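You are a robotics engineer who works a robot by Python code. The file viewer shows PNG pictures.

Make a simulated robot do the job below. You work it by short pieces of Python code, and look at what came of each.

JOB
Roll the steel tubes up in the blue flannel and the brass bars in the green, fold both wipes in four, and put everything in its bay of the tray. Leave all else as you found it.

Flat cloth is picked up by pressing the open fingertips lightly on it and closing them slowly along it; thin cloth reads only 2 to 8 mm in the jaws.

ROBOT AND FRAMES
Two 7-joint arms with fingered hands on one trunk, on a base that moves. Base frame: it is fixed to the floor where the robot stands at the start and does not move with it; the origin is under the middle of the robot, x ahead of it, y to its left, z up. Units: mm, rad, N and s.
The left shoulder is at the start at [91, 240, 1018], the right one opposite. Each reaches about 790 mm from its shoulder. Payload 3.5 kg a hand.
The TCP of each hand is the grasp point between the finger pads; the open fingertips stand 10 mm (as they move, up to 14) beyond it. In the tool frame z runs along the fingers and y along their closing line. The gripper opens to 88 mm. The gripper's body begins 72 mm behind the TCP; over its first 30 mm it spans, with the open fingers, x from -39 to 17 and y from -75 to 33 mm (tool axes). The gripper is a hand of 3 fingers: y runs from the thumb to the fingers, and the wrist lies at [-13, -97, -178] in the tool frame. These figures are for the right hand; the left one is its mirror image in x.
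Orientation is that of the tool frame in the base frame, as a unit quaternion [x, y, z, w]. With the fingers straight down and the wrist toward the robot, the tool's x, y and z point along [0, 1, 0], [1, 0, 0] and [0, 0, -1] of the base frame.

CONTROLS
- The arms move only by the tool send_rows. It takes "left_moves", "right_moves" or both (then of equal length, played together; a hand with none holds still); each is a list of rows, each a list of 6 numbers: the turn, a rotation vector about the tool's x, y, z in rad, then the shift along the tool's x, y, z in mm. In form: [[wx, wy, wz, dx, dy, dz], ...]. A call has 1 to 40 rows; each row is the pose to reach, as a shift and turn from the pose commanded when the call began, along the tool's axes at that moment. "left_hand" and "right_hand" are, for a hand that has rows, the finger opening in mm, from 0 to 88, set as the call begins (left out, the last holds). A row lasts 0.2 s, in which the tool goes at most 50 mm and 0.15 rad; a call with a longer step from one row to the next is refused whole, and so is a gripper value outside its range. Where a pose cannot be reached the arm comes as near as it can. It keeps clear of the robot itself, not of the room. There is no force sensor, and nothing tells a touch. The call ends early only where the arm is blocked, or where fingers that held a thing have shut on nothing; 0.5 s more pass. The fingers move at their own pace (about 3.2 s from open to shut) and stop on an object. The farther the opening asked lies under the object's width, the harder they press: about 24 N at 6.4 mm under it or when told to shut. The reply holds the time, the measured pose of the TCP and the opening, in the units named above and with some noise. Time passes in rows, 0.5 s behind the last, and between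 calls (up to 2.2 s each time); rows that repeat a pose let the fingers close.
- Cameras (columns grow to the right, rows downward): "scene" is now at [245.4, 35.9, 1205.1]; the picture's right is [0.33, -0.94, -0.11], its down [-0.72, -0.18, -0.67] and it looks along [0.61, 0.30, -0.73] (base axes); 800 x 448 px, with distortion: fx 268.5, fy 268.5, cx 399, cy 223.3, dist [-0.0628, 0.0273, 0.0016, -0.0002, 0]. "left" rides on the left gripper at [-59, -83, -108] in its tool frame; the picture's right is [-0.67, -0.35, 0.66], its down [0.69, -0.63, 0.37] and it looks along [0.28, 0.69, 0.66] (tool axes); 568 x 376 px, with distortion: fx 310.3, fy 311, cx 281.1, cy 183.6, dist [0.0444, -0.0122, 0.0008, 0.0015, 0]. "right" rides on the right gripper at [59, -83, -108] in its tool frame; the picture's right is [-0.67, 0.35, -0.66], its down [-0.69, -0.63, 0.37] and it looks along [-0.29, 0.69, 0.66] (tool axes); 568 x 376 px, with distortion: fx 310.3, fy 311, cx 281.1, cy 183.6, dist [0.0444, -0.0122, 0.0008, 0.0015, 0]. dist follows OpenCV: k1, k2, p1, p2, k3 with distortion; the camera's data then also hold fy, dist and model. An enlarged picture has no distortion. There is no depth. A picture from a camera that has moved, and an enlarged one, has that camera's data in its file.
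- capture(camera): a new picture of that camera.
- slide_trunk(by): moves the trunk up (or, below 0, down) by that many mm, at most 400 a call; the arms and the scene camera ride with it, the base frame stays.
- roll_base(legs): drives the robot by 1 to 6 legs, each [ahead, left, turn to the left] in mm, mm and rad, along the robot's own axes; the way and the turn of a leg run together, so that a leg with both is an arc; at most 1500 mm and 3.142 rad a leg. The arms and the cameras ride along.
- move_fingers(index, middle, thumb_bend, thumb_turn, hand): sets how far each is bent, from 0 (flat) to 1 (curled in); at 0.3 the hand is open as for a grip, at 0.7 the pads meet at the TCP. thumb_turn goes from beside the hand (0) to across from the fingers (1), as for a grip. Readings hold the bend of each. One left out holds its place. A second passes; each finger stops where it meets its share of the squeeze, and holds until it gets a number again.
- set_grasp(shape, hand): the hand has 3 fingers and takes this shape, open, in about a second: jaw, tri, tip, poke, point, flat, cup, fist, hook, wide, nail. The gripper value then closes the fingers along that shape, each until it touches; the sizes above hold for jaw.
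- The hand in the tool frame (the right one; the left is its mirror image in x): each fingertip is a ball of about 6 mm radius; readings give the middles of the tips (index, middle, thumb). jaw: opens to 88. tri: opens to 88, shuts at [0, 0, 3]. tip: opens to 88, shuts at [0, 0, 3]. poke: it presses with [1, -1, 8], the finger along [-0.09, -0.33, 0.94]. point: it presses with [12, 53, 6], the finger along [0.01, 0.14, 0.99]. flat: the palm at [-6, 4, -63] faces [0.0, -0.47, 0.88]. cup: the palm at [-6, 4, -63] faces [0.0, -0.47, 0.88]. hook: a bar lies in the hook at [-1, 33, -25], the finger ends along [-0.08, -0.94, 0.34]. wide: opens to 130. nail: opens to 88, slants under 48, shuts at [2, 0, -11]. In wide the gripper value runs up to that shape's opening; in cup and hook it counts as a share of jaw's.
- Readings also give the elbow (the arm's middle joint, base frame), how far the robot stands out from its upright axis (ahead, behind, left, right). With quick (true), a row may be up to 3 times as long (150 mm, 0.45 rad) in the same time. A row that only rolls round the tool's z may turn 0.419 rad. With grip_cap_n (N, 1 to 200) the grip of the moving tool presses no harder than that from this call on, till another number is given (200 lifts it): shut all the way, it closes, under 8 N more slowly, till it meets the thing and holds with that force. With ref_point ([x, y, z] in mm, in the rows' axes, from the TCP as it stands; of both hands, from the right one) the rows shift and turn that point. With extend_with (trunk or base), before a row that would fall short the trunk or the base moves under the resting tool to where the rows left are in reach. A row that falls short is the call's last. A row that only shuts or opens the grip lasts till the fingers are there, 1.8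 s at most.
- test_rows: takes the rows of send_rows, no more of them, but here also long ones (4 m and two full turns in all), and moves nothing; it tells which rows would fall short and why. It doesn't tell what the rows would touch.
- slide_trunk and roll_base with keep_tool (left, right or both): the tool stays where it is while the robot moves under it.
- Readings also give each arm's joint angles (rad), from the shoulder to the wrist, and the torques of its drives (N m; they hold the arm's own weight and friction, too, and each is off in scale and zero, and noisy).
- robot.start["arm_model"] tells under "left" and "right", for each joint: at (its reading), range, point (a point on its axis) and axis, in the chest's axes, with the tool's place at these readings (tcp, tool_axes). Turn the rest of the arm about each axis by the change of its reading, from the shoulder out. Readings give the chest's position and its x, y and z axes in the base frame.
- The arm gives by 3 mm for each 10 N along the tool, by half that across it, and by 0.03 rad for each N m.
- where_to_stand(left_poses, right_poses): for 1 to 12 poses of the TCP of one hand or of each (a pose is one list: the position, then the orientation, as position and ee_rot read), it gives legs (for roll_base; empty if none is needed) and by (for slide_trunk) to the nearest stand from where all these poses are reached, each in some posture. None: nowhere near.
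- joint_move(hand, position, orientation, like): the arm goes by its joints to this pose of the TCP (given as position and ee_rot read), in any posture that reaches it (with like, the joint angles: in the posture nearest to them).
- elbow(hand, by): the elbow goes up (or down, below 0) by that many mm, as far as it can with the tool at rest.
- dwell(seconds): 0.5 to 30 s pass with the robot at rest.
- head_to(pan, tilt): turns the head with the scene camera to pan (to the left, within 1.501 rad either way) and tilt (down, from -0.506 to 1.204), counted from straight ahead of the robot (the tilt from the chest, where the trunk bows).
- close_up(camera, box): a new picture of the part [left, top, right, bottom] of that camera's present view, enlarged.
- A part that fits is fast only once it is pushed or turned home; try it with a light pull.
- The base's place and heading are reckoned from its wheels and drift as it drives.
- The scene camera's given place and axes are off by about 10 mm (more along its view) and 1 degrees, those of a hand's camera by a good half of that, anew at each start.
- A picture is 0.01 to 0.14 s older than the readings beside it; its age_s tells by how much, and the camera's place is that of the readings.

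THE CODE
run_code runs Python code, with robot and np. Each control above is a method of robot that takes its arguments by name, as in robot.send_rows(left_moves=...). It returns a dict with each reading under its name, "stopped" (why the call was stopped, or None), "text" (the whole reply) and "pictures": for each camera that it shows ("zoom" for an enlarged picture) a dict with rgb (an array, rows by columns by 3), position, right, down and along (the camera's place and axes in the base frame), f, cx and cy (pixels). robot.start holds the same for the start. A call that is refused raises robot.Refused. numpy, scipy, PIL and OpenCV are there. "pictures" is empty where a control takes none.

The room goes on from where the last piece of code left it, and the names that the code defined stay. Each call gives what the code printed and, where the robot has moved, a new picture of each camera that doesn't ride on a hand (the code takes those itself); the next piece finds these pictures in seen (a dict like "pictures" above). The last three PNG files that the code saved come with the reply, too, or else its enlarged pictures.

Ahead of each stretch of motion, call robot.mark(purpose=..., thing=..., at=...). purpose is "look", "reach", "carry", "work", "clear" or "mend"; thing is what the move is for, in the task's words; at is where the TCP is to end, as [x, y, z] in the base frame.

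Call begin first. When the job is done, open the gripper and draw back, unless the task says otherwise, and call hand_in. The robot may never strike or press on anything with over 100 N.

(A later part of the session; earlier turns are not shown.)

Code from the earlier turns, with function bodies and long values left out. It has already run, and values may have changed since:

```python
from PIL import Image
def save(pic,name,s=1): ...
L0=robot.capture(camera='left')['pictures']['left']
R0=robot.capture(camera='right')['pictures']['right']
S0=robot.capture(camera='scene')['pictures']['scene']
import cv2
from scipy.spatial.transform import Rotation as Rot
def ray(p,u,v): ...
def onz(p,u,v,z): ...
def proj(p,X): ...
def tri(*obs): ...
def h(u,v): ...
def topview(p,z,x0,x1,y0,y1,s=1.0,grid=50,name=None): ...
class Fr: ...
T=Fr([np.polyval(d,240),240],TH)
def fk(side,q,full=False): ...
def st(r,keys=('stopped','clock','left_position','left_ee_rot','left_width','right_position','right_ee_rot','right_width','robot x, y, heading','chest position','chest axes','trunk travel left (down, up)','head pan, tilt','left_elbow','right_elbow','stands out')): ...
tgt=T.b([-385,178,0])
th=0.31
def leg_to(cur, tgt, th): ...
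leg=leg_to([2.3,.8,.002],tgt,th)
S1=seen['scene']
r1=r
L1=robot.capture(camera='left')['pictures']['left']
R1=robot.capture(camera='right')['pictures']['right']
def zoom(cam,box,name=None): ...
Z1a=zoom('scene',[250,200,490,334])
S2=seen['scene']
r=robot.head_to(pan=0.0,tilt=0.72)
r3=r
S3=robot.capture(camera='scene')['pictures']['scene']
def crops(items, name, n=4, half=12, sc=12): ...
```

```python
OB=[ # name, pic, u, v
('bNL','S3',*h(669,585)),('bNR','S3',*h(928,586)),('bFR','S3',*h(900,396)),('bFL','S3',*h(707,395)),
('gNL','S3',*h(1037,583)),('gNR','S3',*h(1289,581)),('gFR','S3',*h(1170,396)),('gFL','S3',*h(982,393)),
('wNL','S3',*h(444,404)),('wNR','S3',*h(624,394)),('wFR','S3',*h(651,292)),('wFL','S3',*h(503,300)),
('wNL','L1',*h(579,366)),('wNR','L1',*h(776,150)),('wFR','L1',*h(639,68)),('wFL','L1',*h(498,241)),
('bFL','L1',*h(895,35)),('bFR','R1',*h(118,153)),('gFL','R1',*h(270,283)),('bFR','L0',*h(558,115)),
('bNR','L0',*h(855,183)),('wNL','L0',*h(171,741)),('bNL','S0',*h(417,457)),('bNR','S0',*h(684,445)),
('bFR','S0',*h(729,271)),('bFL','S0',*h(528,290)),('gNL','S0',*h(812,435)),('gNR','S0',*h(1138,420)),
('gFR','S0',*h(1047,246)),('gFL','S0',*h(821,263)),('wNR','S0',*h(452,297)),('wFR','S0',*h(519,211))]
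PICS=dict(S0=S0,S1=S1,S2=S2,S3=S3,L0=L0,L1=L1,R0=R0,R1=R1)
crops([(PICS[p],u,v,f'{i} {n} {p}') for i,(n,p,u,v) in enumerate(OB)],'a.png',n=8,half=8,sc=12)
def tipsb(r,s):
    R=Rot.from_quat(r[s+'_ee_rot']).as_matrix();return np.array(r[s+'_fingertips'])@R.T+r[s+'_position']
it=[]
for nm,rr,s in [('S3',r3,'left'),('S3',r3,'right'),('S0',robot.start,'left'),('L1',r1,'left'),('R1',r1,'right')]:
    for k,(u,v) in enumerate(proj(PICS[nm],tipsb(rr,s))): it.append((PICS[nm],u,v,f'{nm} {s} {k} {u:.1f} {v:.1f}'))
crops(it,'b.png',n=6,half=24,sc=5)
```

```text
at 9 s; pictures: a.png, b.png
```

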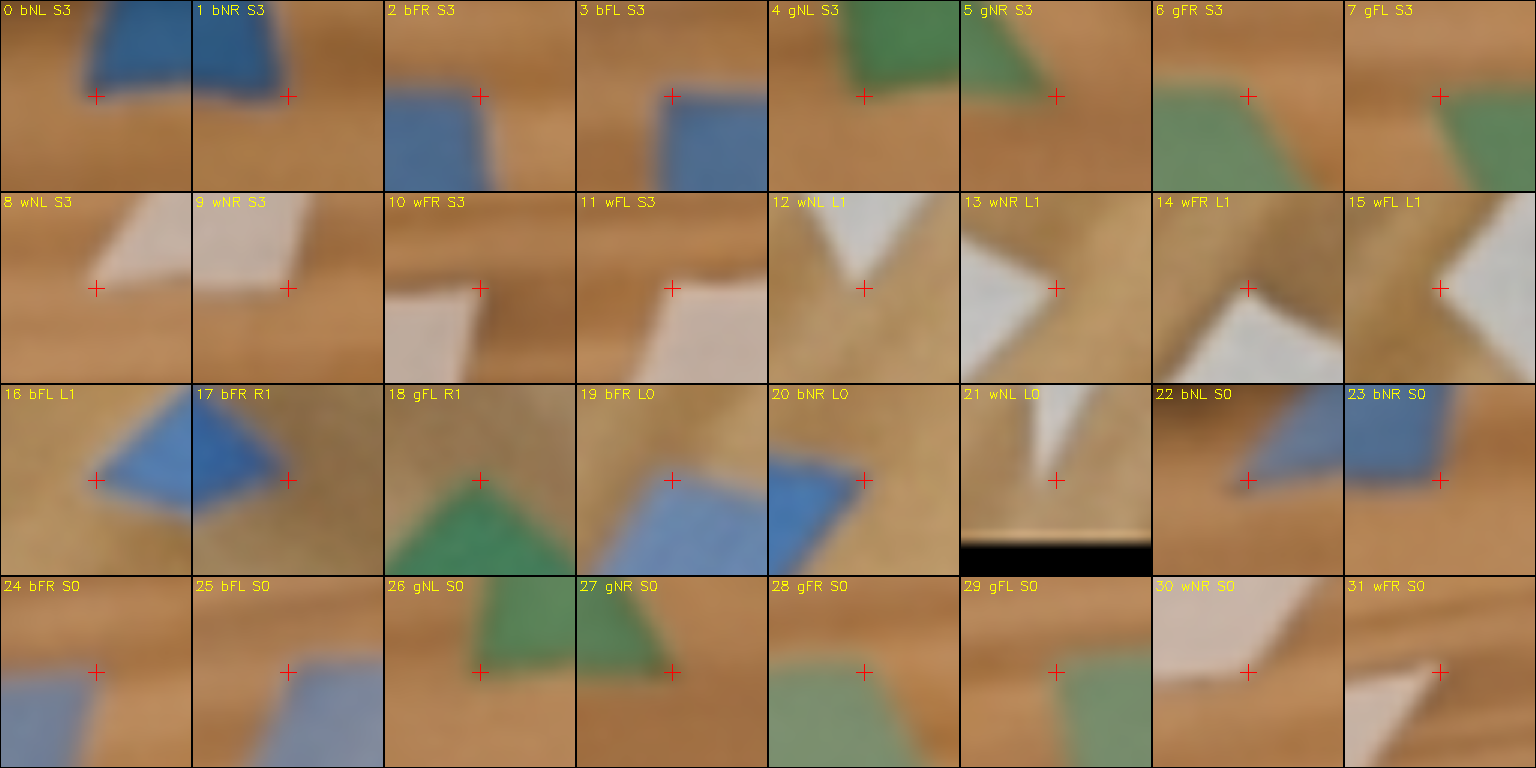

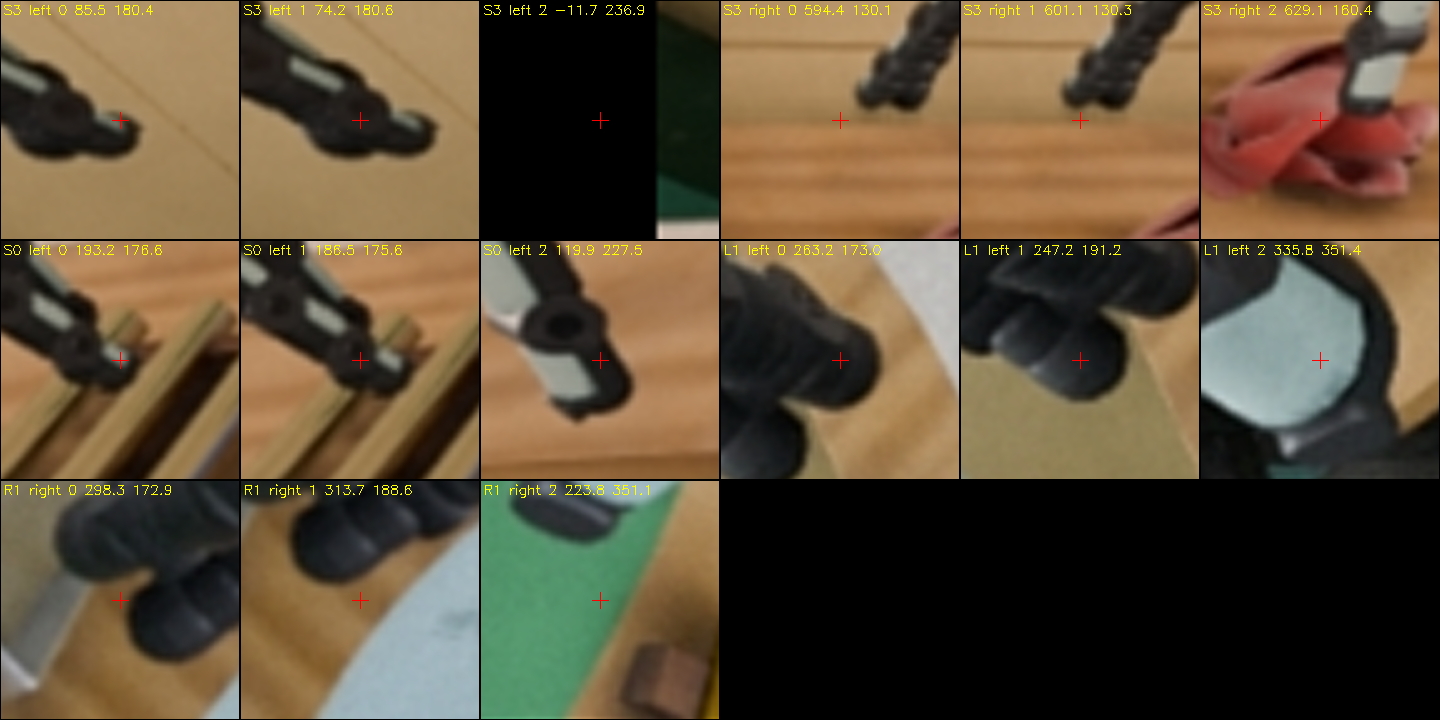

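```python
ZA=zoom('scene',[10,145,143,220]); ZB=zoom('scene',[560,100,693,175])
ZL=zoom('left',[205,135,300,205]); ZR=zoom('right',[265,130,360,200])
ZL2=zoom('left',[270,290,380,376]); ZR2=zoom('right',[180,270,290,356])
for z in (ZA,ZB,ZL,ZR,ZL2,ZR2): print(z['rgb'].shape,z['f'],z['cx'],z['cy'])
Image.fromarray(np.vstack([ZA['rgb'],ZB['rgb']]).astype(np.uint8)).save('a.png')
Image.fromarray(np.vstack([np.hstack([ZL['rgb'],ZR['rgb']]),np.hstack([ZL2['rgb'],ZR2['rgb']])]).astype(np.uint8)).save('b.png')
```

```text
(448, 800, 3) 1544.5 2291.4 470.0
(448, 800, 3) 1521.7 -931.5 728.6
(377, 568, 3) 1675.6 438.2 261.4
(377, 568, 3) 1673.7 115.4 288.0
(377, 568, 3) 1392.1 89.5 -471.2
(377, 568, 3) 1388.0 488.9 -382.8
at 9 s; pictures: a.png, b.png
```

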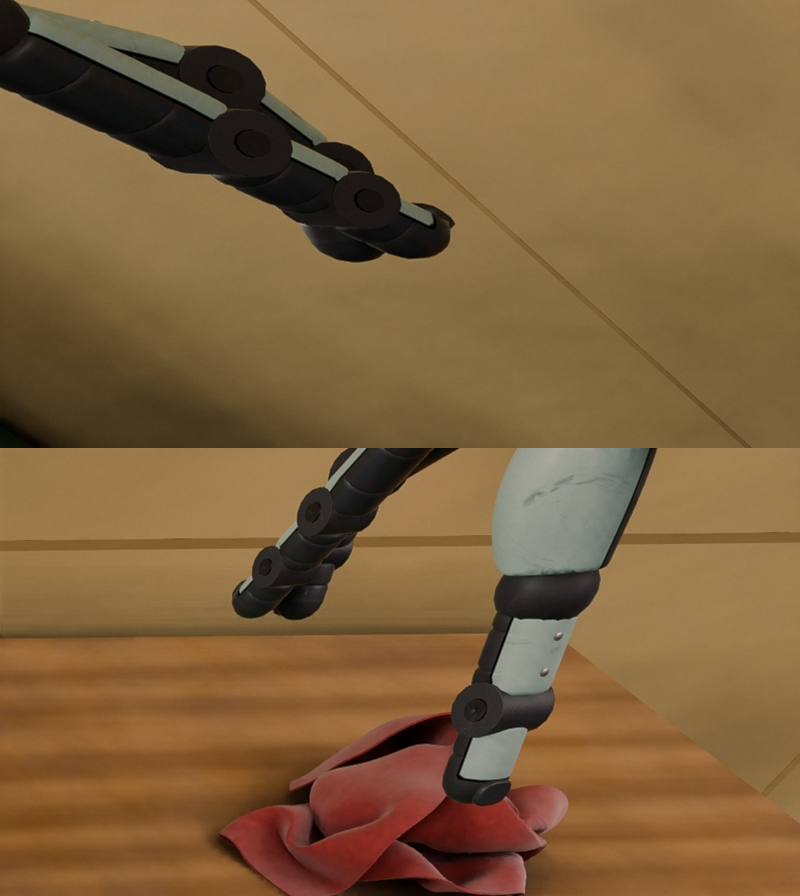

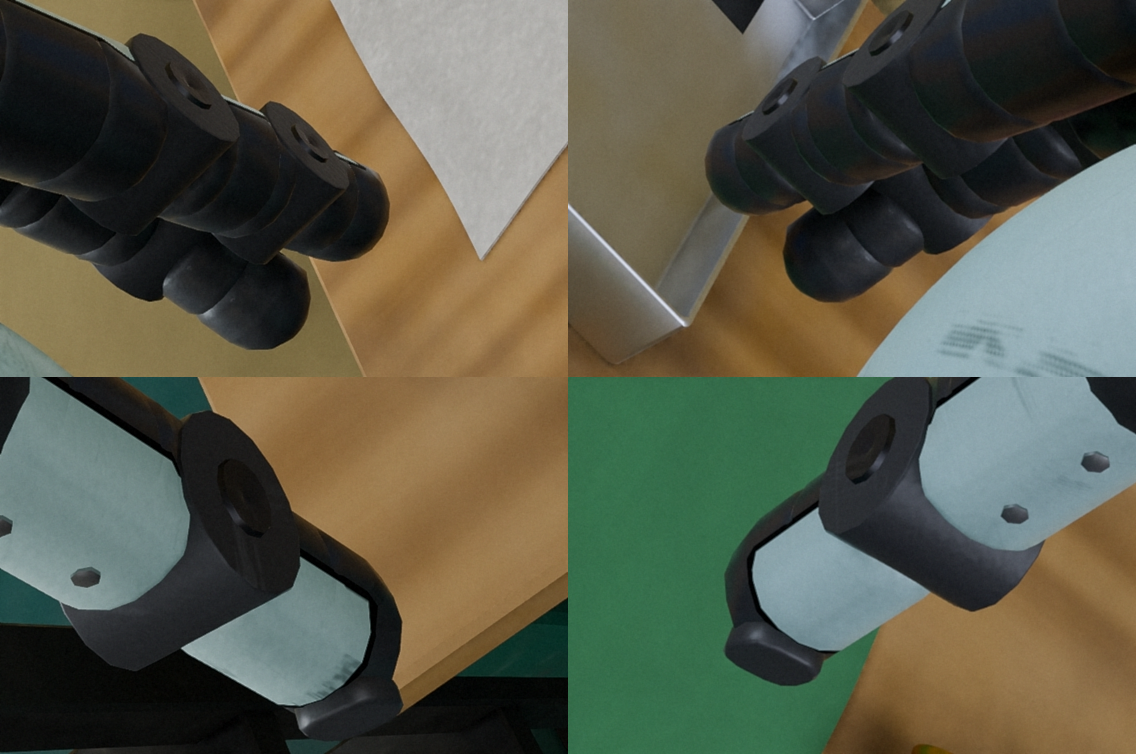

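```python
adj={0:(-1.2,.3),1:(.3,.3),2:(0,-.6),3:(-.9,-.3),4:(-.9,.1),5:(0,.3),6:(-.2,-.5),7:(-.6,-.5),8:(-.8,0),9:(.2,0),10:(.2,-.1),11:(-.3,-.1),12:(-.5,.3),13:(0,-.2),14:(0,-.3),15:(-.5,0),16:(-.8,0),17:(0,-.5),18:(0,-.3),19:(-1,-1),20:(.5,-.5),21:(-1.2,.8),22:(-1.8,.8),23:(-.3,.2),24:(.4,-.4),25:(0,-.7),26:(-.6,.6),27:(.4,.4),28:(0,-.9),29:(-.1,-1)}
OBS=[(n,p,u+adj.get(i,(0,0))[0],v+adj.get(i,(0,0))[1],0.5) for i,(n,p,u,v) in enumerate(OB)]
PICS.update(ZA=ZA,ZB=ZB,ZL=ZL,ZR=ZR,ZL2=ZL2,ZR2=ZR2,Z1a=Z1a)
CAM=dict(S0='scene',S1='scene',S2='scene',S3='scene',ZA='scene',ZB='scene',Z1a='scene',L0='left',L1='left',ZL='left',ZL2='left',R0='right',R1='right',ZR='right',ZR2='right')
STAND={k:(0 if k in('S0','L0','R0') else 1) for k in CAM}
OBS+=[('bNL','Z1a',278,387,1.5),('bNR','Z1a',717,389,1.5),('bFR','Z1a',666,65,1.5),('bFL','Z1a',349,64,1.5),('wNR','Z1a',217,63,1.5),('wNL','ZL',482,261,2)]
# free 3D points
OBS+=[('*t0','Z1a',83,344,1.5),('*t1','Z1a',160,344,1.5),('*t2','Z1a',237,344,1.5),('*t0','L1',*h(1041,351),.7),('*t1','L1',*h(1125,288),.7),('*t1','L0',*h(441,709),.7),('*t0','S0',*h(302,438),.7),('*t1','S0',*h(345,436),.7),('*t2','S0',*h(387,432),.7),
('*rNR','ZR',686-568,324,2),('*rNR','S3',*h(1110,329),.7),('*rNR','S0',*h(983,181),.7),('*rFR','R1',*h(631,252),.7),('*rFR','S3',*h(1060,256),.7),('*rFR','S0',*h(954,124),.7),
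('*b2','R0',*h(325,122),.7),('*b1','R0',*h(218,57),.7),('*b2','S0',*h(1328,375),1),('*b1','S0',*h(1268,382),1),('*b2','S3',*h(1433,552),1),('*b1','S3',*h(1389,556),1)]
tl,tr,tl0=tipsb(r3,'left'),tipsb(r3,'right'),tipsb(robot.start,'left')
KN=[(tl[0],'ZA',411,231,3),(tl[1],'ZA',344,234,3),(tr[0],'ZB',253,150,3),(tr[1],'ZB',301,150,3),(tr[2],'ZB',475,327,4),
(tl[0],'ZL',336,208,5),(tl[1],'ZL',258,298,5),(tr[0],'ZR',189,162,5),(tr[1],'ZR',267,251,5),(tl[2],'ZL2',312,258,14),(tr[2],'ZR2',240,215,14),
(tl0[0],'S0',191.6,179,1),(tl0[2],'S0',119,231.5,1.5)]
from scipy.optimize import least_squares
def corr(p,c):
    q=dict(p);A=np.array([p['right'],p['down'],p['along']]).T
    U,_,V=np.linalg.svd(A);A=U@V
    q['position']=np.array(p['position'])+A@c[:3];B=A@Rot.from_rotvec(c[3:6]).as_matrix()
    q['right'],q['down'],q['along']=B.T;return q
def solve(OBS,KN,zprior=None,verbose=True):
    names=sorted({o[0] for o in OBS}); ns=max(STAND.values())+1
    x0=[np.zeros(18),[848.],np.zeros(3*ns)]
    for n in names:
        o=[o for o in OBS if o[0]==n][0]; x0.append(onz(PICS[o[1]],o[2],o[3],870 if n[0]=='*' else 848))
    x0=np.concatenate(x0);ci={'scene':0,'left':6,'right':12};k0=19+3*ns
    def f(x):
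        P={k:corr(PICS[k],x[ci[CAM[k]]:ci[CAM[k]]+6]) for k in CAM};res=[]
        for n,p,u,v,s in OBS:
            X=x[k0+3*names.index(n):][:3].copy();d=x[19+3*STAND[p]:][:3]
            X=np.array([X[0]+d[0]-d[2]*(X[1]-250),X[1]+d[1]+d[2]*(X[0]-100),X[2]])
            res+=list((proj(P[p],X)[0]-(u,v))/s)
        for X,p,u,v,s in KN: res+=list((proj(P[p],X)[0]-(u,v))/s)
        for n in names:
            if n[0]!='*': res.append((x[k0+3*names.index(n)+2]-x[18])/.3)
        res+=list(x[:6]/[8,8,12,.015,.015,.015])+list(x[6:12]/[5,5,7,.01,.01,.01])+list(x[12:18]/[5,5,7,.01,.01,.01])
        for k in range(ns): res+=list(x[19+3*k:][:3]/([.01,.01,1e-5] if k==1 else [10,10,.015]))
        if zprior: res.append((x[18]-zprior[0])/zprior[1])
        return np.array(res)
    s=least_squares(f,x0,loss='soft_l1',x_scale='jac');x=s.x
    sd=np.sqrt(np.diag(np.linalg.pinv(s.jac.T@s.jac)))
    if verbose:
        for c,i in ci.items(): print(c,x[i:i+3],np.degrees(x[i+3:i+6]).round(2).tolist(),'sd',sd[i:i+3])
        print('z',x[18],sd[18],'odo',x[19:k0].round(3).tolist())
        rr=f(x);print('rms',np.sqrt(np.mean(rr**2)))
        for i,o in enumerate(OBS+KN):
            if np.abs(rr[2*i:2*i+2]).max()>2: print('  ',o[0],o[1],rr[2*i:2*i+2])
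    return {c:x[i:i+6] for c,i in ci.items()},x[18],{n:x[k0+3*i:][:3] for i,n in enumerate(names)}
CAL,ZT,PT=solve(OBS,KN)
for n in PT: print(n,T.t(PT[n]))
```

```text
scene [-4.1 -7.   7.9] [-1.01, -0.23, 0.65] sd [1.6 1.2 0.5]
left [ 0.7 -0.4 -3.1] [-0.05, -0.08, -0.38] sd [0.7 0.7 1.2]
right [ 1.4  7.2 -9.1] [-0.12, 0.12, -0.12] sd [1.  1.  1.9]
z 850.4152878450923 1.312751886635527 odo [-2.336, -3.654, -0.001, 0.0, 0.0, 0.0]
rms 0.4819917070895473
   bFL S0 [2.  0.6]
*b1 [  50.  -466.5  866. ]
*b2 [  54.5 -516.5  866.8]
*rFR [ 672.1 -308.1  887.6]
*rNR [ 444.  -307.3  888.1]
*t0 [ 64.1 456.6 869.1]
*t1 [ 64.4 407.1 867.3]
*t2 [ 61.3 354.9 870.8]
bFL [347.4 317.2 850.5]
bFR [339.5  33.5 850.4]
bNL [ 42.2 328.9 850.4]
bNR [ 35.1  45.5 850.4]
gFL [341.5 -84.5 850.4]
gFR [ 332.5 -366.1  850.4]
gNL [ 36.6 -72.  850.4]
gNR [  30.  -355.4  850.4]
wFL [615.9 718.4 850.4]
wFR [625.3 445.2 850.4]
wNL [338.4 709.  850.4]
wNR [352.1 437.9 850.4]
at 9 s; pictures: none, as the robot has not moved
```

```python
def cap(cam): return corr(robot.capture(camera=cam)['pictures'][cam],CAL[cam])
def zm(cam,box,name=None): return corr(zoom(cam,[int(b) for b in box],name),CAL[cam])
def inT(p,F=None):
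    F=F or T;q=dict(p);q['position']=F.t(p['position'])
    for k in('right','down','along'): q[k]=np.array(p[k])@F.R
    return q
c3=corr(S3,CAL['scene'])
E=np.array([onz(c3,*h(u,v),850) for u,v in [(252,611),(600,613),(1000,612),(1300,611),(1590,611)]]);print(T.t(E))
Za=zm('scene',[250,185,480,314],'c.png')
topview(inT(Za),850,-20,380,0,520,2.5,50,'a.png');
topview(inT(Za),869,20,260,300,500,4,20,'b.png');
```

```text
[[  18.4  778.3  850. ]
 [  12.1  395.2  850. ]
 [   5.1  -24.4  850. ]
 [  -3.3 -345.5  850. ]
 [  -1.4 -627.5  850. ]]
at 9 s; pictures: c.png, a.png, b.png
```

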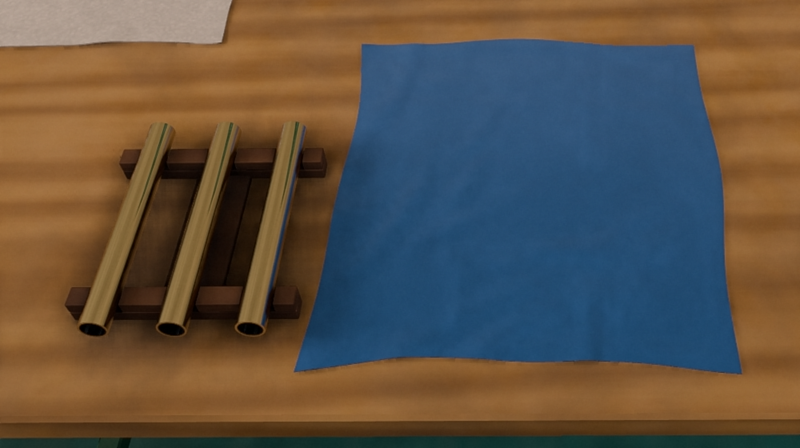

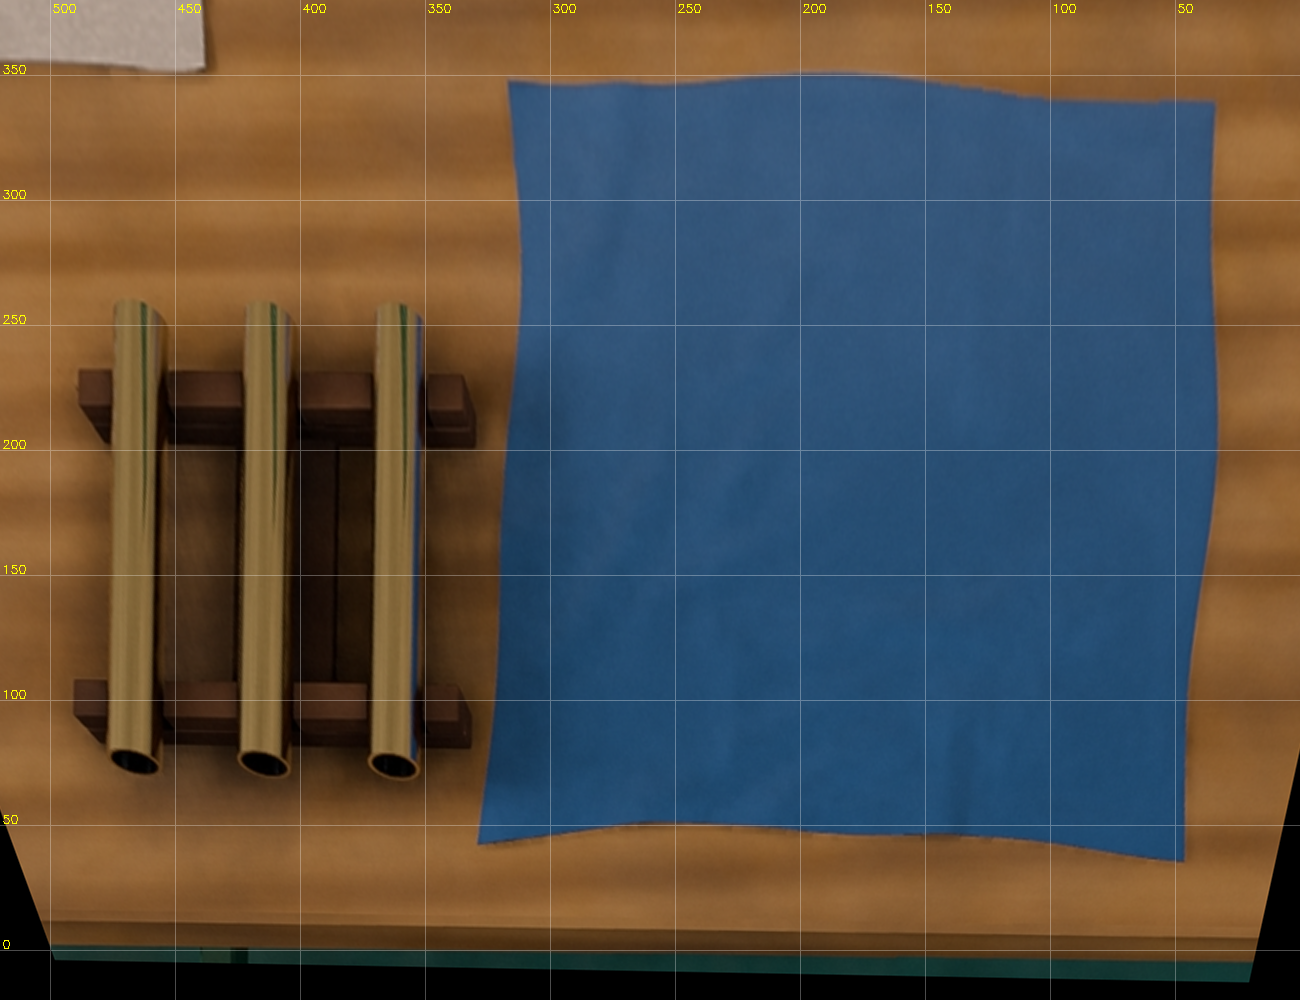

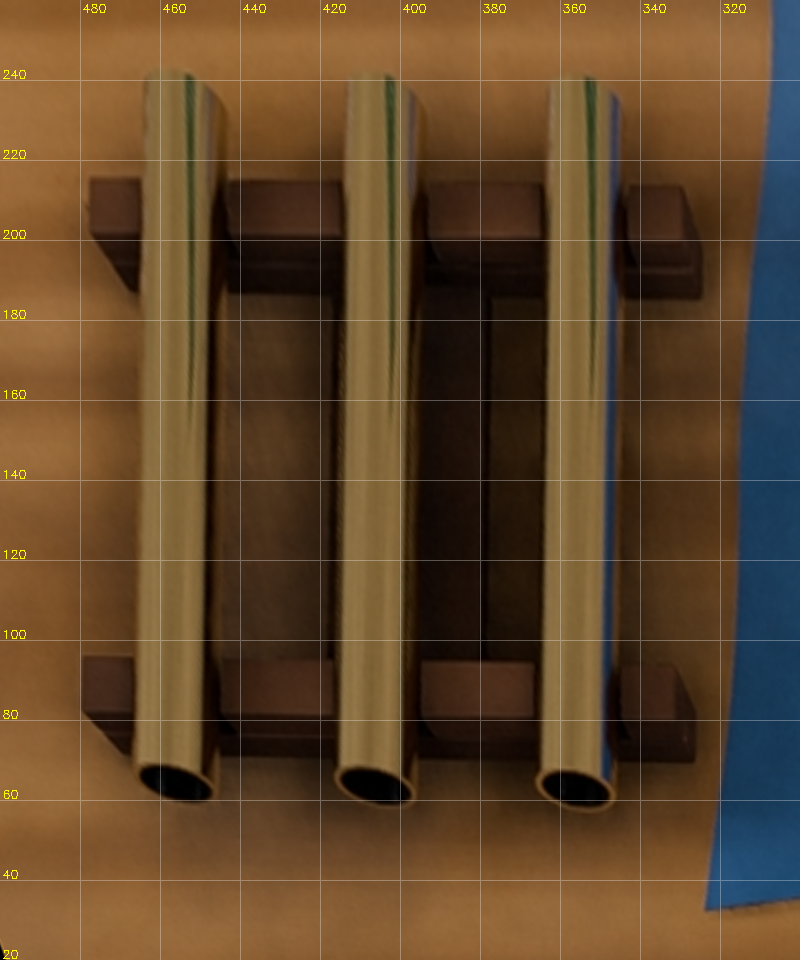

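```python
from scipy.interpolate import PchipInterpolator
R0m=np.array([[0,1,0],[1,0,0],[0,0,-1.]])
def Rm(yaw=0,pitch=0,roll=0): return T.R@Rot.from_euler('ZYX',[yaw,pitch,roll],degrees=True).as_matrix()@R0m
def ypr(R): return Rot.from_matrix(T.R.T@R@R0m.T).as_euler('ZYX',degrees=True)
LAST={'r':r3};CMD={}
def meas(s,r=None):
    r=r or LAST['r'];return np.r_[T.t(r[s+'_position']),ypr(Rot.from_quat(r[s+'_ee_rot']).as_matrix())]
def sync(*ss):
    for s in ss or('left','right'): CMD[s]=meas(s)
sync()
def path(s,keys):
    # keys: (rows, [u,v,z,yaw,pitch,roll])
    t=np.r_[0,np.cumsum([k[0] for k in keys])];P=np.array([CMD[s]]+[k[1] for k in keys],float)
    tt=np.r_[-1,t,t[-1]+1];PP=np.vstack([P[0],P,P[-1]])
    return PchipInterpolator(tt,PP)(np.arange(1,t[-1]+1))
def torows(s,Q):
    p0=T.b(CMD[s][:3]);Rc=Rm(*CMD[s][3:])
    return [[float(x) for x in np.r_[Rot.from_matrix(Rc.T@Rm(*q[3:])).as_rotvec(),Rc.T@(T.b(q[:3])-p0)]] for q in Q]
def steps(s,Q):
    Q=np.vstack([CMD[s],Q]);Rs=[Rm(*q[3:]) for q in Q]
    return np.linalg.norm(np.diff(Q[:,:3],axis=0),axis=1).max(),max(Rot.from_matrix(a.T@b).magnitude() for a,b in zip(Rs,Rs[1:]))
def show(r=None,ss=('left','right')):
    r=r or LAST['r']
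    if r.get('stopped'): print('STOPPED',r['stopped'])
    for s in ss: print(f"t{r['clock']} {s}",meas(s,r),'err',(meas(s,r)-CMD[s]),'w',r[s+'_width'],'bend',r[s+'_bend'])
def go(L=None,R=None,lh=None,rh=None,test=False,quiet=False,**kw):
    Q={s:(k if isinstance(k,np.ndarray) else path(s,k)) for s,k in(('left',L),('right',R)) if k is not None}
    n=max(len(q) for q in Q.values())
    for s in Q: Q[s]=np.vstack([Q[s]]+[Q[s][-1]]*(n-len(Q[s])))
    a={s+'_moves':torows(s,Q[s]) for s in Q}
    if test:
        print({s:np.round(steps(s,Q[s]),3).tolist() for s in Q},robot.test_rows(**a)['text']);return
    if lh is not None: a['left_hand']=lh
    if rh is not None: a['right_hand']=rh
    r=robot.send_rows(**a,**kw);LAST['r']=r
    for s in Q: CMD[s]=Q[s][-1].copy()
    if r['stopped']:
        print('STOPPED:',r['stopped']);show(r);sync(*Q);raise RuntimeError('stopped')
    if not quiet: show(r,tuple(Q))
    return r
def hold(s,n): return [(n,CMD[s])]
def mark(p,thing,q): robot.mark(purpose=p,thing=thing,at=[round(float(x),1) for x in T.b(np.array(q[:3],float))])
def tipsT(s,r=None): return T.t(tipsb(r or LAST['r'],s))
FB=Fr([47,187],-0.032) # blue flannel frame within T: origin middle of near edge
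def fp(F,s,v,z,yaw=0,pitch=0,roll=0): return np.r_[F.b([s,v,z]),np.degrees(F.th)+yaw,pitch,roll]
print(CMD)
go(L=[(15,[150,455.5,925,-90.5,0,0]),(5,[150,455.5,872,-90.5,0,0]),(4,[150,455.5,925,-90.5,0,0]),(14,fp(FB,152,0,863))],test=True)
```

```text
{'left': array([ -10.8,  602.9, 1168.2,   -0.5,    0.1,    0.1]), 'right': array([ 160. , -191.6, 1147.1,   -0.5,    0. ,    0. ])}
{'left': [30.516, 0.165]} every row is in reach
left fingertips at the last pose, as now bent (base frame): [[680.0, 484.0, 862.0], [677.0, 497.0, 861.0], [583.0, 461.0, 863.0]]
at 9 s; pictures: scene
```

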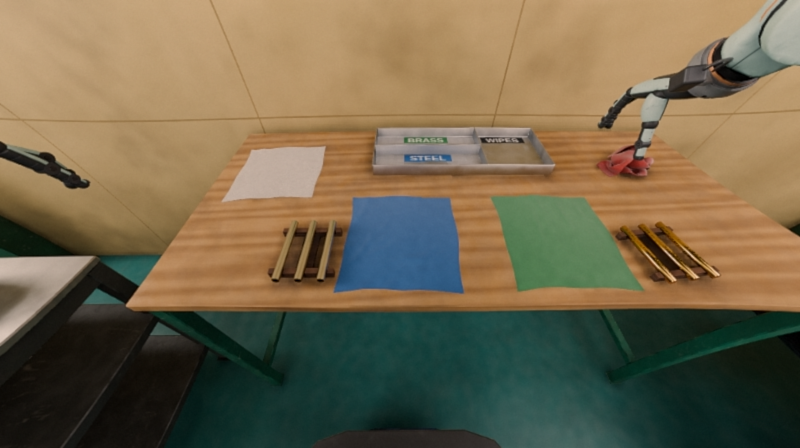

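```python
mark('reach','steel tube 1',[150,455.5,872])
go(L=[(17,[150,455.5,905,-90,0,0])],lh=36)
print(tipsT('left'),LAST['r']['left_fingertips'])
L2=cap('left');save(L2,'a.png',2)
Zs=zm('scene',[230,170,400,300],'b.png')
topview(inT(L2),869,20,260,300,500,4,20,'c.png');
```

```text
t13.6 left [149.2 455.4 906.6 -90.1   0.1  -0.1] err [-0.8 -0.1  1.6 -0.1  0.1 -0.1] w 36.3 bend [0.53, 0.53, 0.54, 1.0]
[[143.7 431.3 904. ]
 [158.1 431.2 903.4]
 [148.9 481.  904.2]] [[-5.5, 24.1, 2.6], [8.9, 24.2, 3.1], [-0.3, -25.6, 2.5]]
at 14 s; pictures: scene, a.png, b.png, c.png
```

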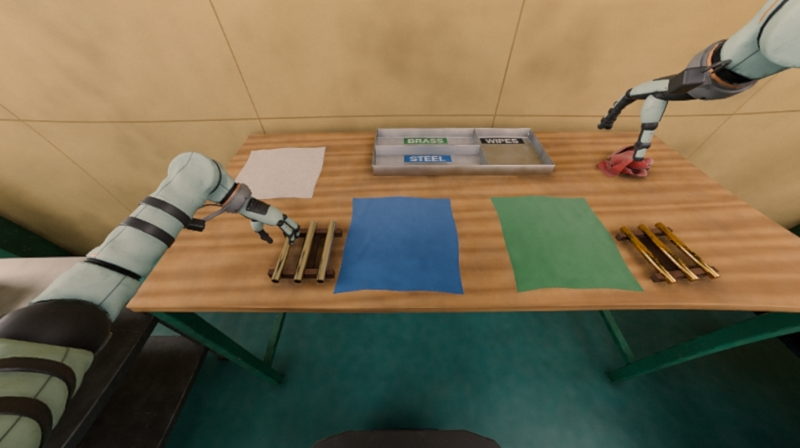

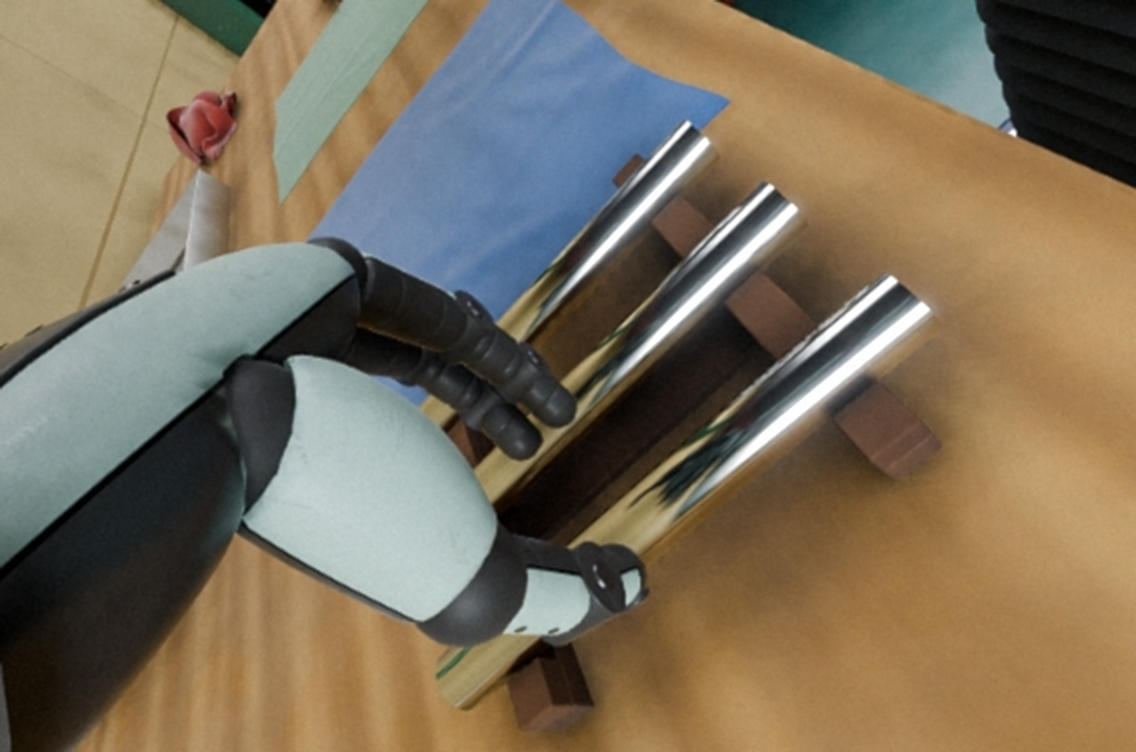

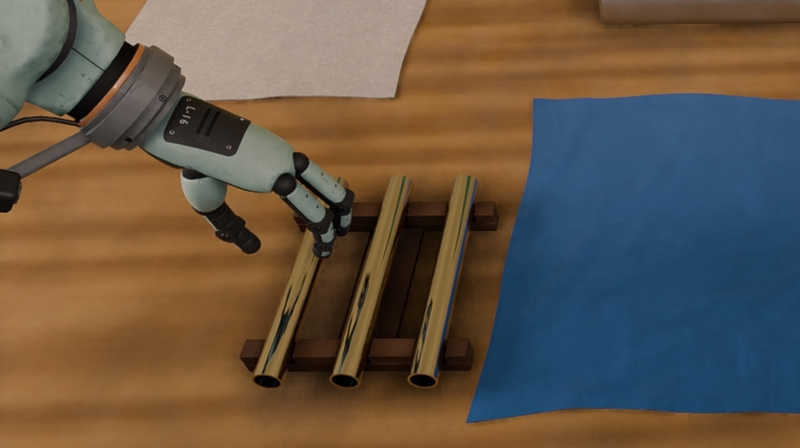

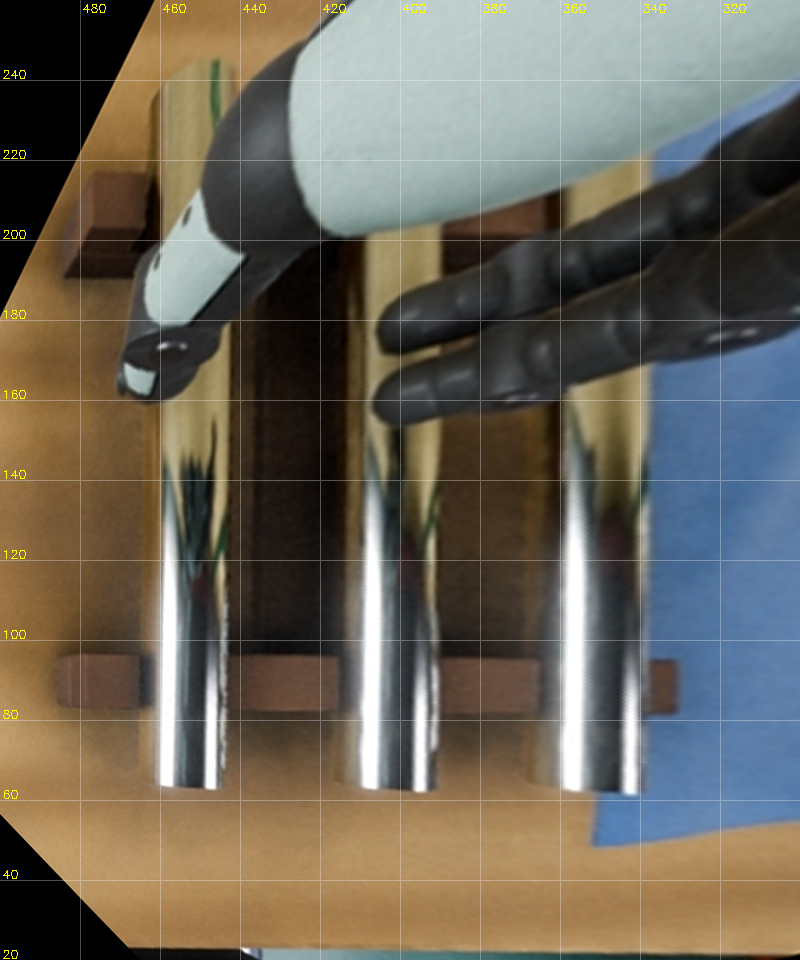

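```python
go(L=[(4,[150.5,454.5,873,-90,0,0])])
r=go(L=hold('left',1),lh=0,grip_cap_n=20); print(r['left_fingertips'])
q=fp(FB,152,0,868)
mark('carry','steel tube 1',q)
r=go(L=[(4,[150.5,452,915,-88,0,0]),(15,fp(FB,152,8,895,yaw=-3)),(4,q)])
print(r['left_fingertips'],r['left_joint torques'])
L2=cap('left');save(L2,'a.png',2)
Zs=zm('scene',[300,180,500,300],'b.png')
topview(inT(Zs),866,20,300,20,340,3,20,'c.png');
```

```text
t14.7 left [150.  454.4 874.4 -90.2   0.   -0.1] err [-0.5 -0.1  1.4 -0.2  0.  -0.1] w 36.3 bend [0.53, 0.53, 0.54, 1.0]
t16.4 left [150.  454.5 874.5 -90.2   0.   -0.1] err [-0.5  0.   1.5 -0.2  0.  -0.1] w 12.6 bend [0.64, 0.65, 0.62, 1.0]
[[-1.7, 11.2, 3.1], [10.4, 12.2, 3.4], [-0.6, -13.6, 2.4]]
t21.6 left [198.4 181.8 869.1  -2.2   0.1   0.1] err [-0.5 -0.3  1.1 -0.3  0.1  0.1] w 11.8 bend [0.65, 0.65, 0.62, 1.0]
[[-4.5, 10.6, 3.6], [10.4, 12.2, 3.4], [-0.6, -13.6, 2.4]] [9.44, 1.3, 5.45, 5.73, -0.13, 0.13, 0.12]
at 22 s; pictures: scene, a.png, b.png, c.png
```

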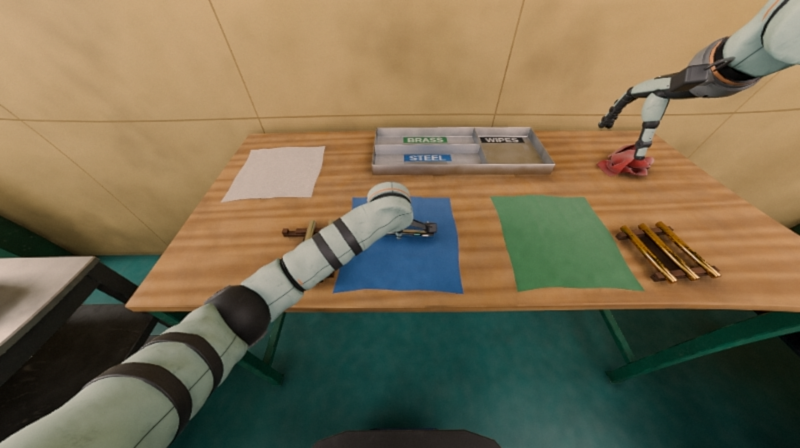

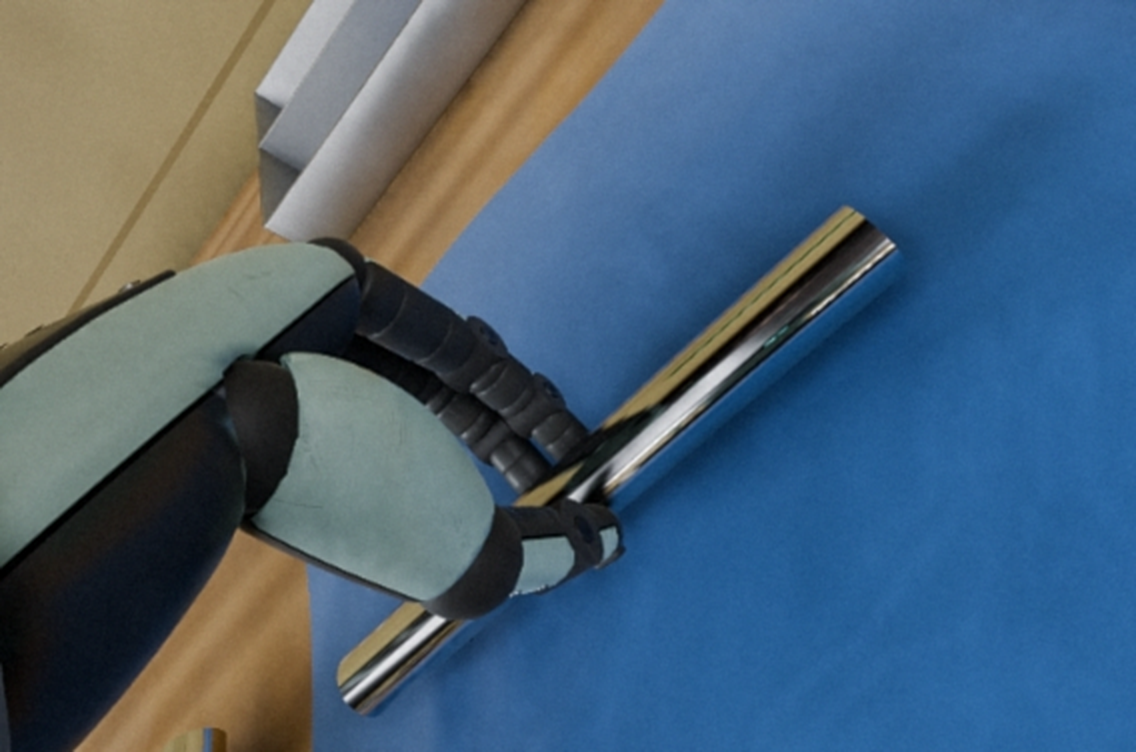

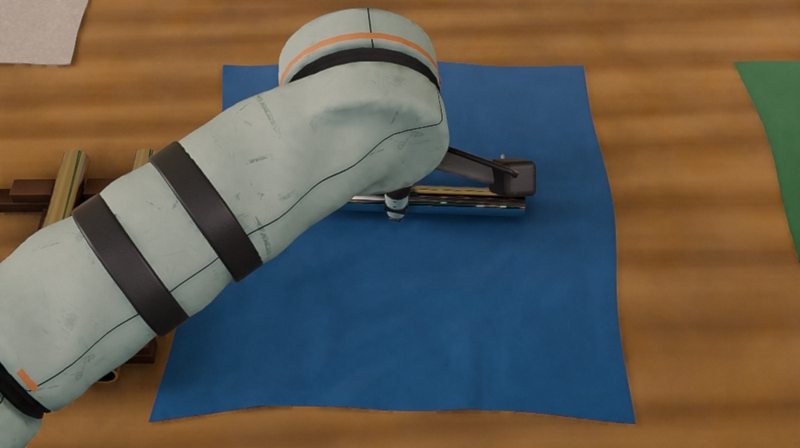

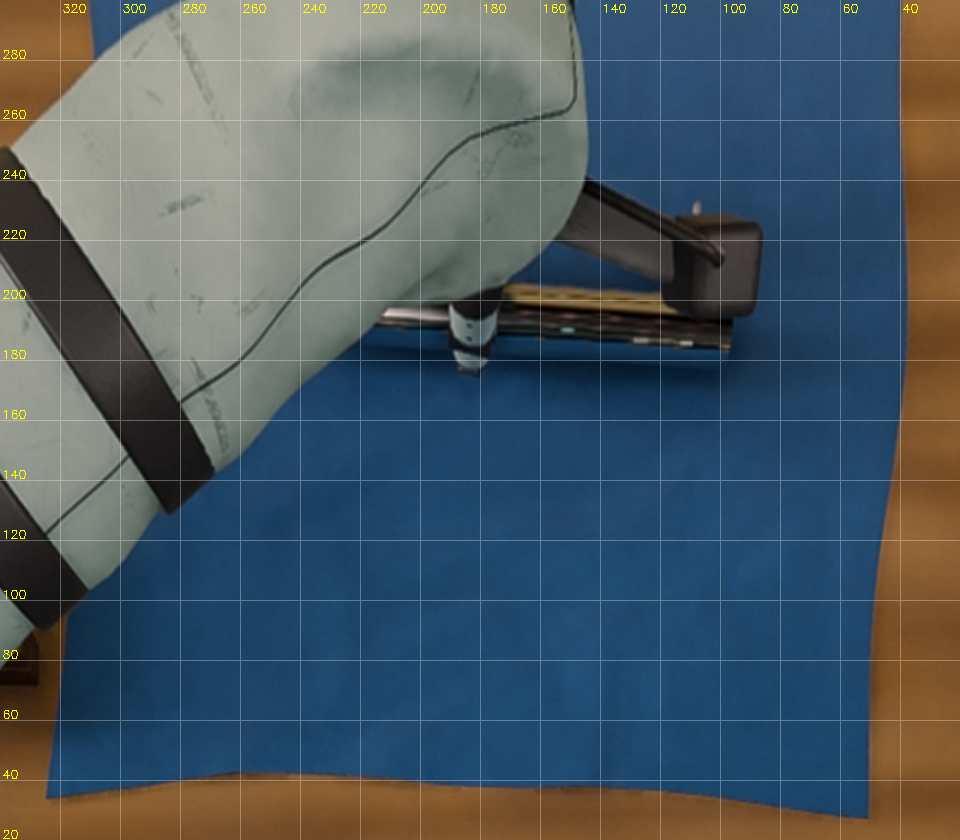

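```python
def fitcyl(obs,x0):
    # obs: (pic in T frame,u,v) silhouette points; axis roughly along v: params u0,z0,du/dv,dz/dv,r at v=x0[5]
    def f(x):
        p=np.array([x[0],x0[5],x[1]]);a=np.array([x[2],1,x[3]]);a/=np.linalg.norm(a);o_=[]
        for P,u,v in obs:
            o,w=ray(P,u,v);n=np.cross(w,a);n/=np.linalg.norm(n);o_.append(abs((o-p)@n)-x[4])
        return o_
    s=least_squares(f,x0[:5]);return s.x.round(3).tolist(),np.array(f(s.x))
a=inT(L2);b=inT(Zs)
obs=[(a,*h(845,206)),(a,*h(904,262)),(a,*h(340,663)),(a,*h(378,709)),(a,*h(600,428)),(a,*h(640,488)),(b,420,186),(b,420,210),(b,490,188),(b,520,214),(b,360,208)]
print(fitcyl(obs,[197,866,.03,0,9,182]))
z=zm('left',[230,190,340,290],'a.png');z2=zm('scene',[375,210,445,250],'b.png')
```

```text
([205.808, 853.699, 0.034, 0.049, 8.757], array([ 0.7, -0.2,  0.3, -0.2,  0.2,  0.6, -0.8, -0.2, -0.3, -0. ,  0. ]))
at 22 s; pictures: a.png, b.png
```

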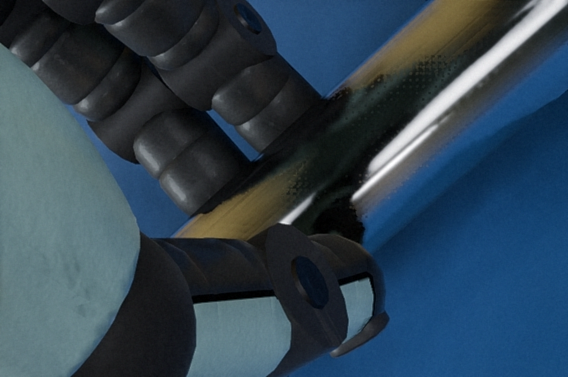

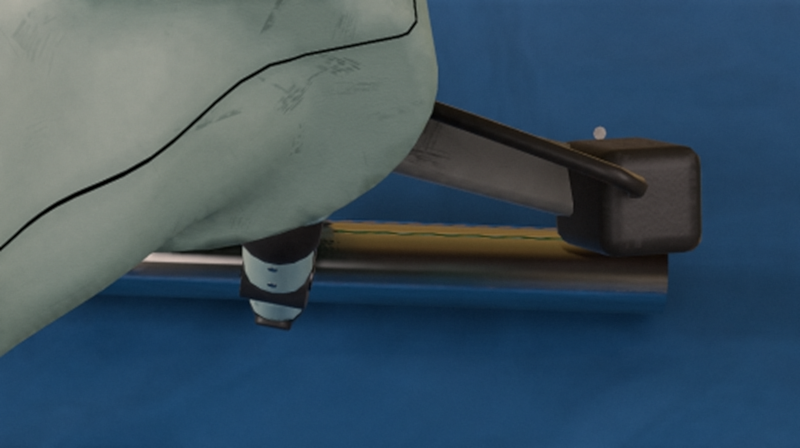

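```python
for z in (862,866,870,874):
    p1=onz(a,*h(876,234),z);p2=onz(a,*h(358,686),z);print(z,p1,p2,np.linalg.norm(p1-p2), onz(b,525,201,z))
c=inT(Za)
for z in (869,871.5): print(onz(c,94,329,z),onz(c,162,130,z),onz(c,172,329,z),onz(c,228,130,z),onz(c,251,329,z),onz(c,294,129,z))
print(tipsT('left'))
```

```text
862 [194.   96.2 862. ] [206.8 277.4 862. ] 181.67918574886193 [193.   95.2 862. ]
866 [191.1  97.1 866. ] [203.5 272.1 866. ] 175.4546651402938 [189.7  95.9 866. ]
870 [188.3  98.1 870. ] [200.2 266.9 870. ] 169.2301445317257 [186.4  96.6 870. ]
874 [185.4  99.  874. ] [197.  261.6 874. ] 163.0056239231576 [183.1  97.2 874. ]
[ 64.2 454.9 869. ] [234.  453.7 869. ] [ 63.2 405.3 869. ] [232.9 403.5 869. ] [ 62.2 355.1 869. ] [232.7 353.5 869. ]
[ 62.8 453.6 871.5] [231.8 452.4 871.5] [ 61.8 404.2 871.5] [230.6 402.4 871.5] [ 60.7 354.3 871.5] [230.4 352.7 871.5]
[[208.8 176.9 865.5]
 [211.  191.8 865.7]
 [184.8 181.8 866.7]]
at 22 s; pictures: none, as the robot has not moved
```

```python
q=fp(FB,154,0,860)
mark('carry','steel tube 1',q)
r=go(L=[(3,q)]);print(r['left_fingertips'],r['left_joint torques'])
r=go(L=hold('left',1),lh=28);print(r['left_fingertips'],r['left_joint torques'])
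L2=cap('left');save(L2,'a.png',2)
z2=zm('scene',[375,210,445,250],'b.png')
```

```text
t22.5 left [200.  181.9 864.3  -1.8   0.1   0.2] err [-1.  -0.2  4.3  0.1  0.1  0.2] w 11.8 bend [0.65, 0.65, 0.62, 1.0]
[[-4.3, 11.6, 3.0], [10.4, 12.2, 3.4], [-0.6, -13.6, 2.4]] [7.31, 1.15, 3.56, 3.61, 0.18, 0.03, 0.11]
t24.0 left [200.2 181.9 861.2  -1.8   0.1   0.2] err [-0.7 -0.2  1.2  0.1  0.1  0.2] w 27.4 bend [0.57, 0.57, 0.57, 1.0]
[[-4.9, 20.2, 4.3], [10.2, 19.8, 2.5], [0.0, -20.1, 3.4]] [9.25, 0.83, 4.97, 5.14, -0.08, 0.19, 0.12]
at 24 s; pictures: scene, a.png, b.png
```

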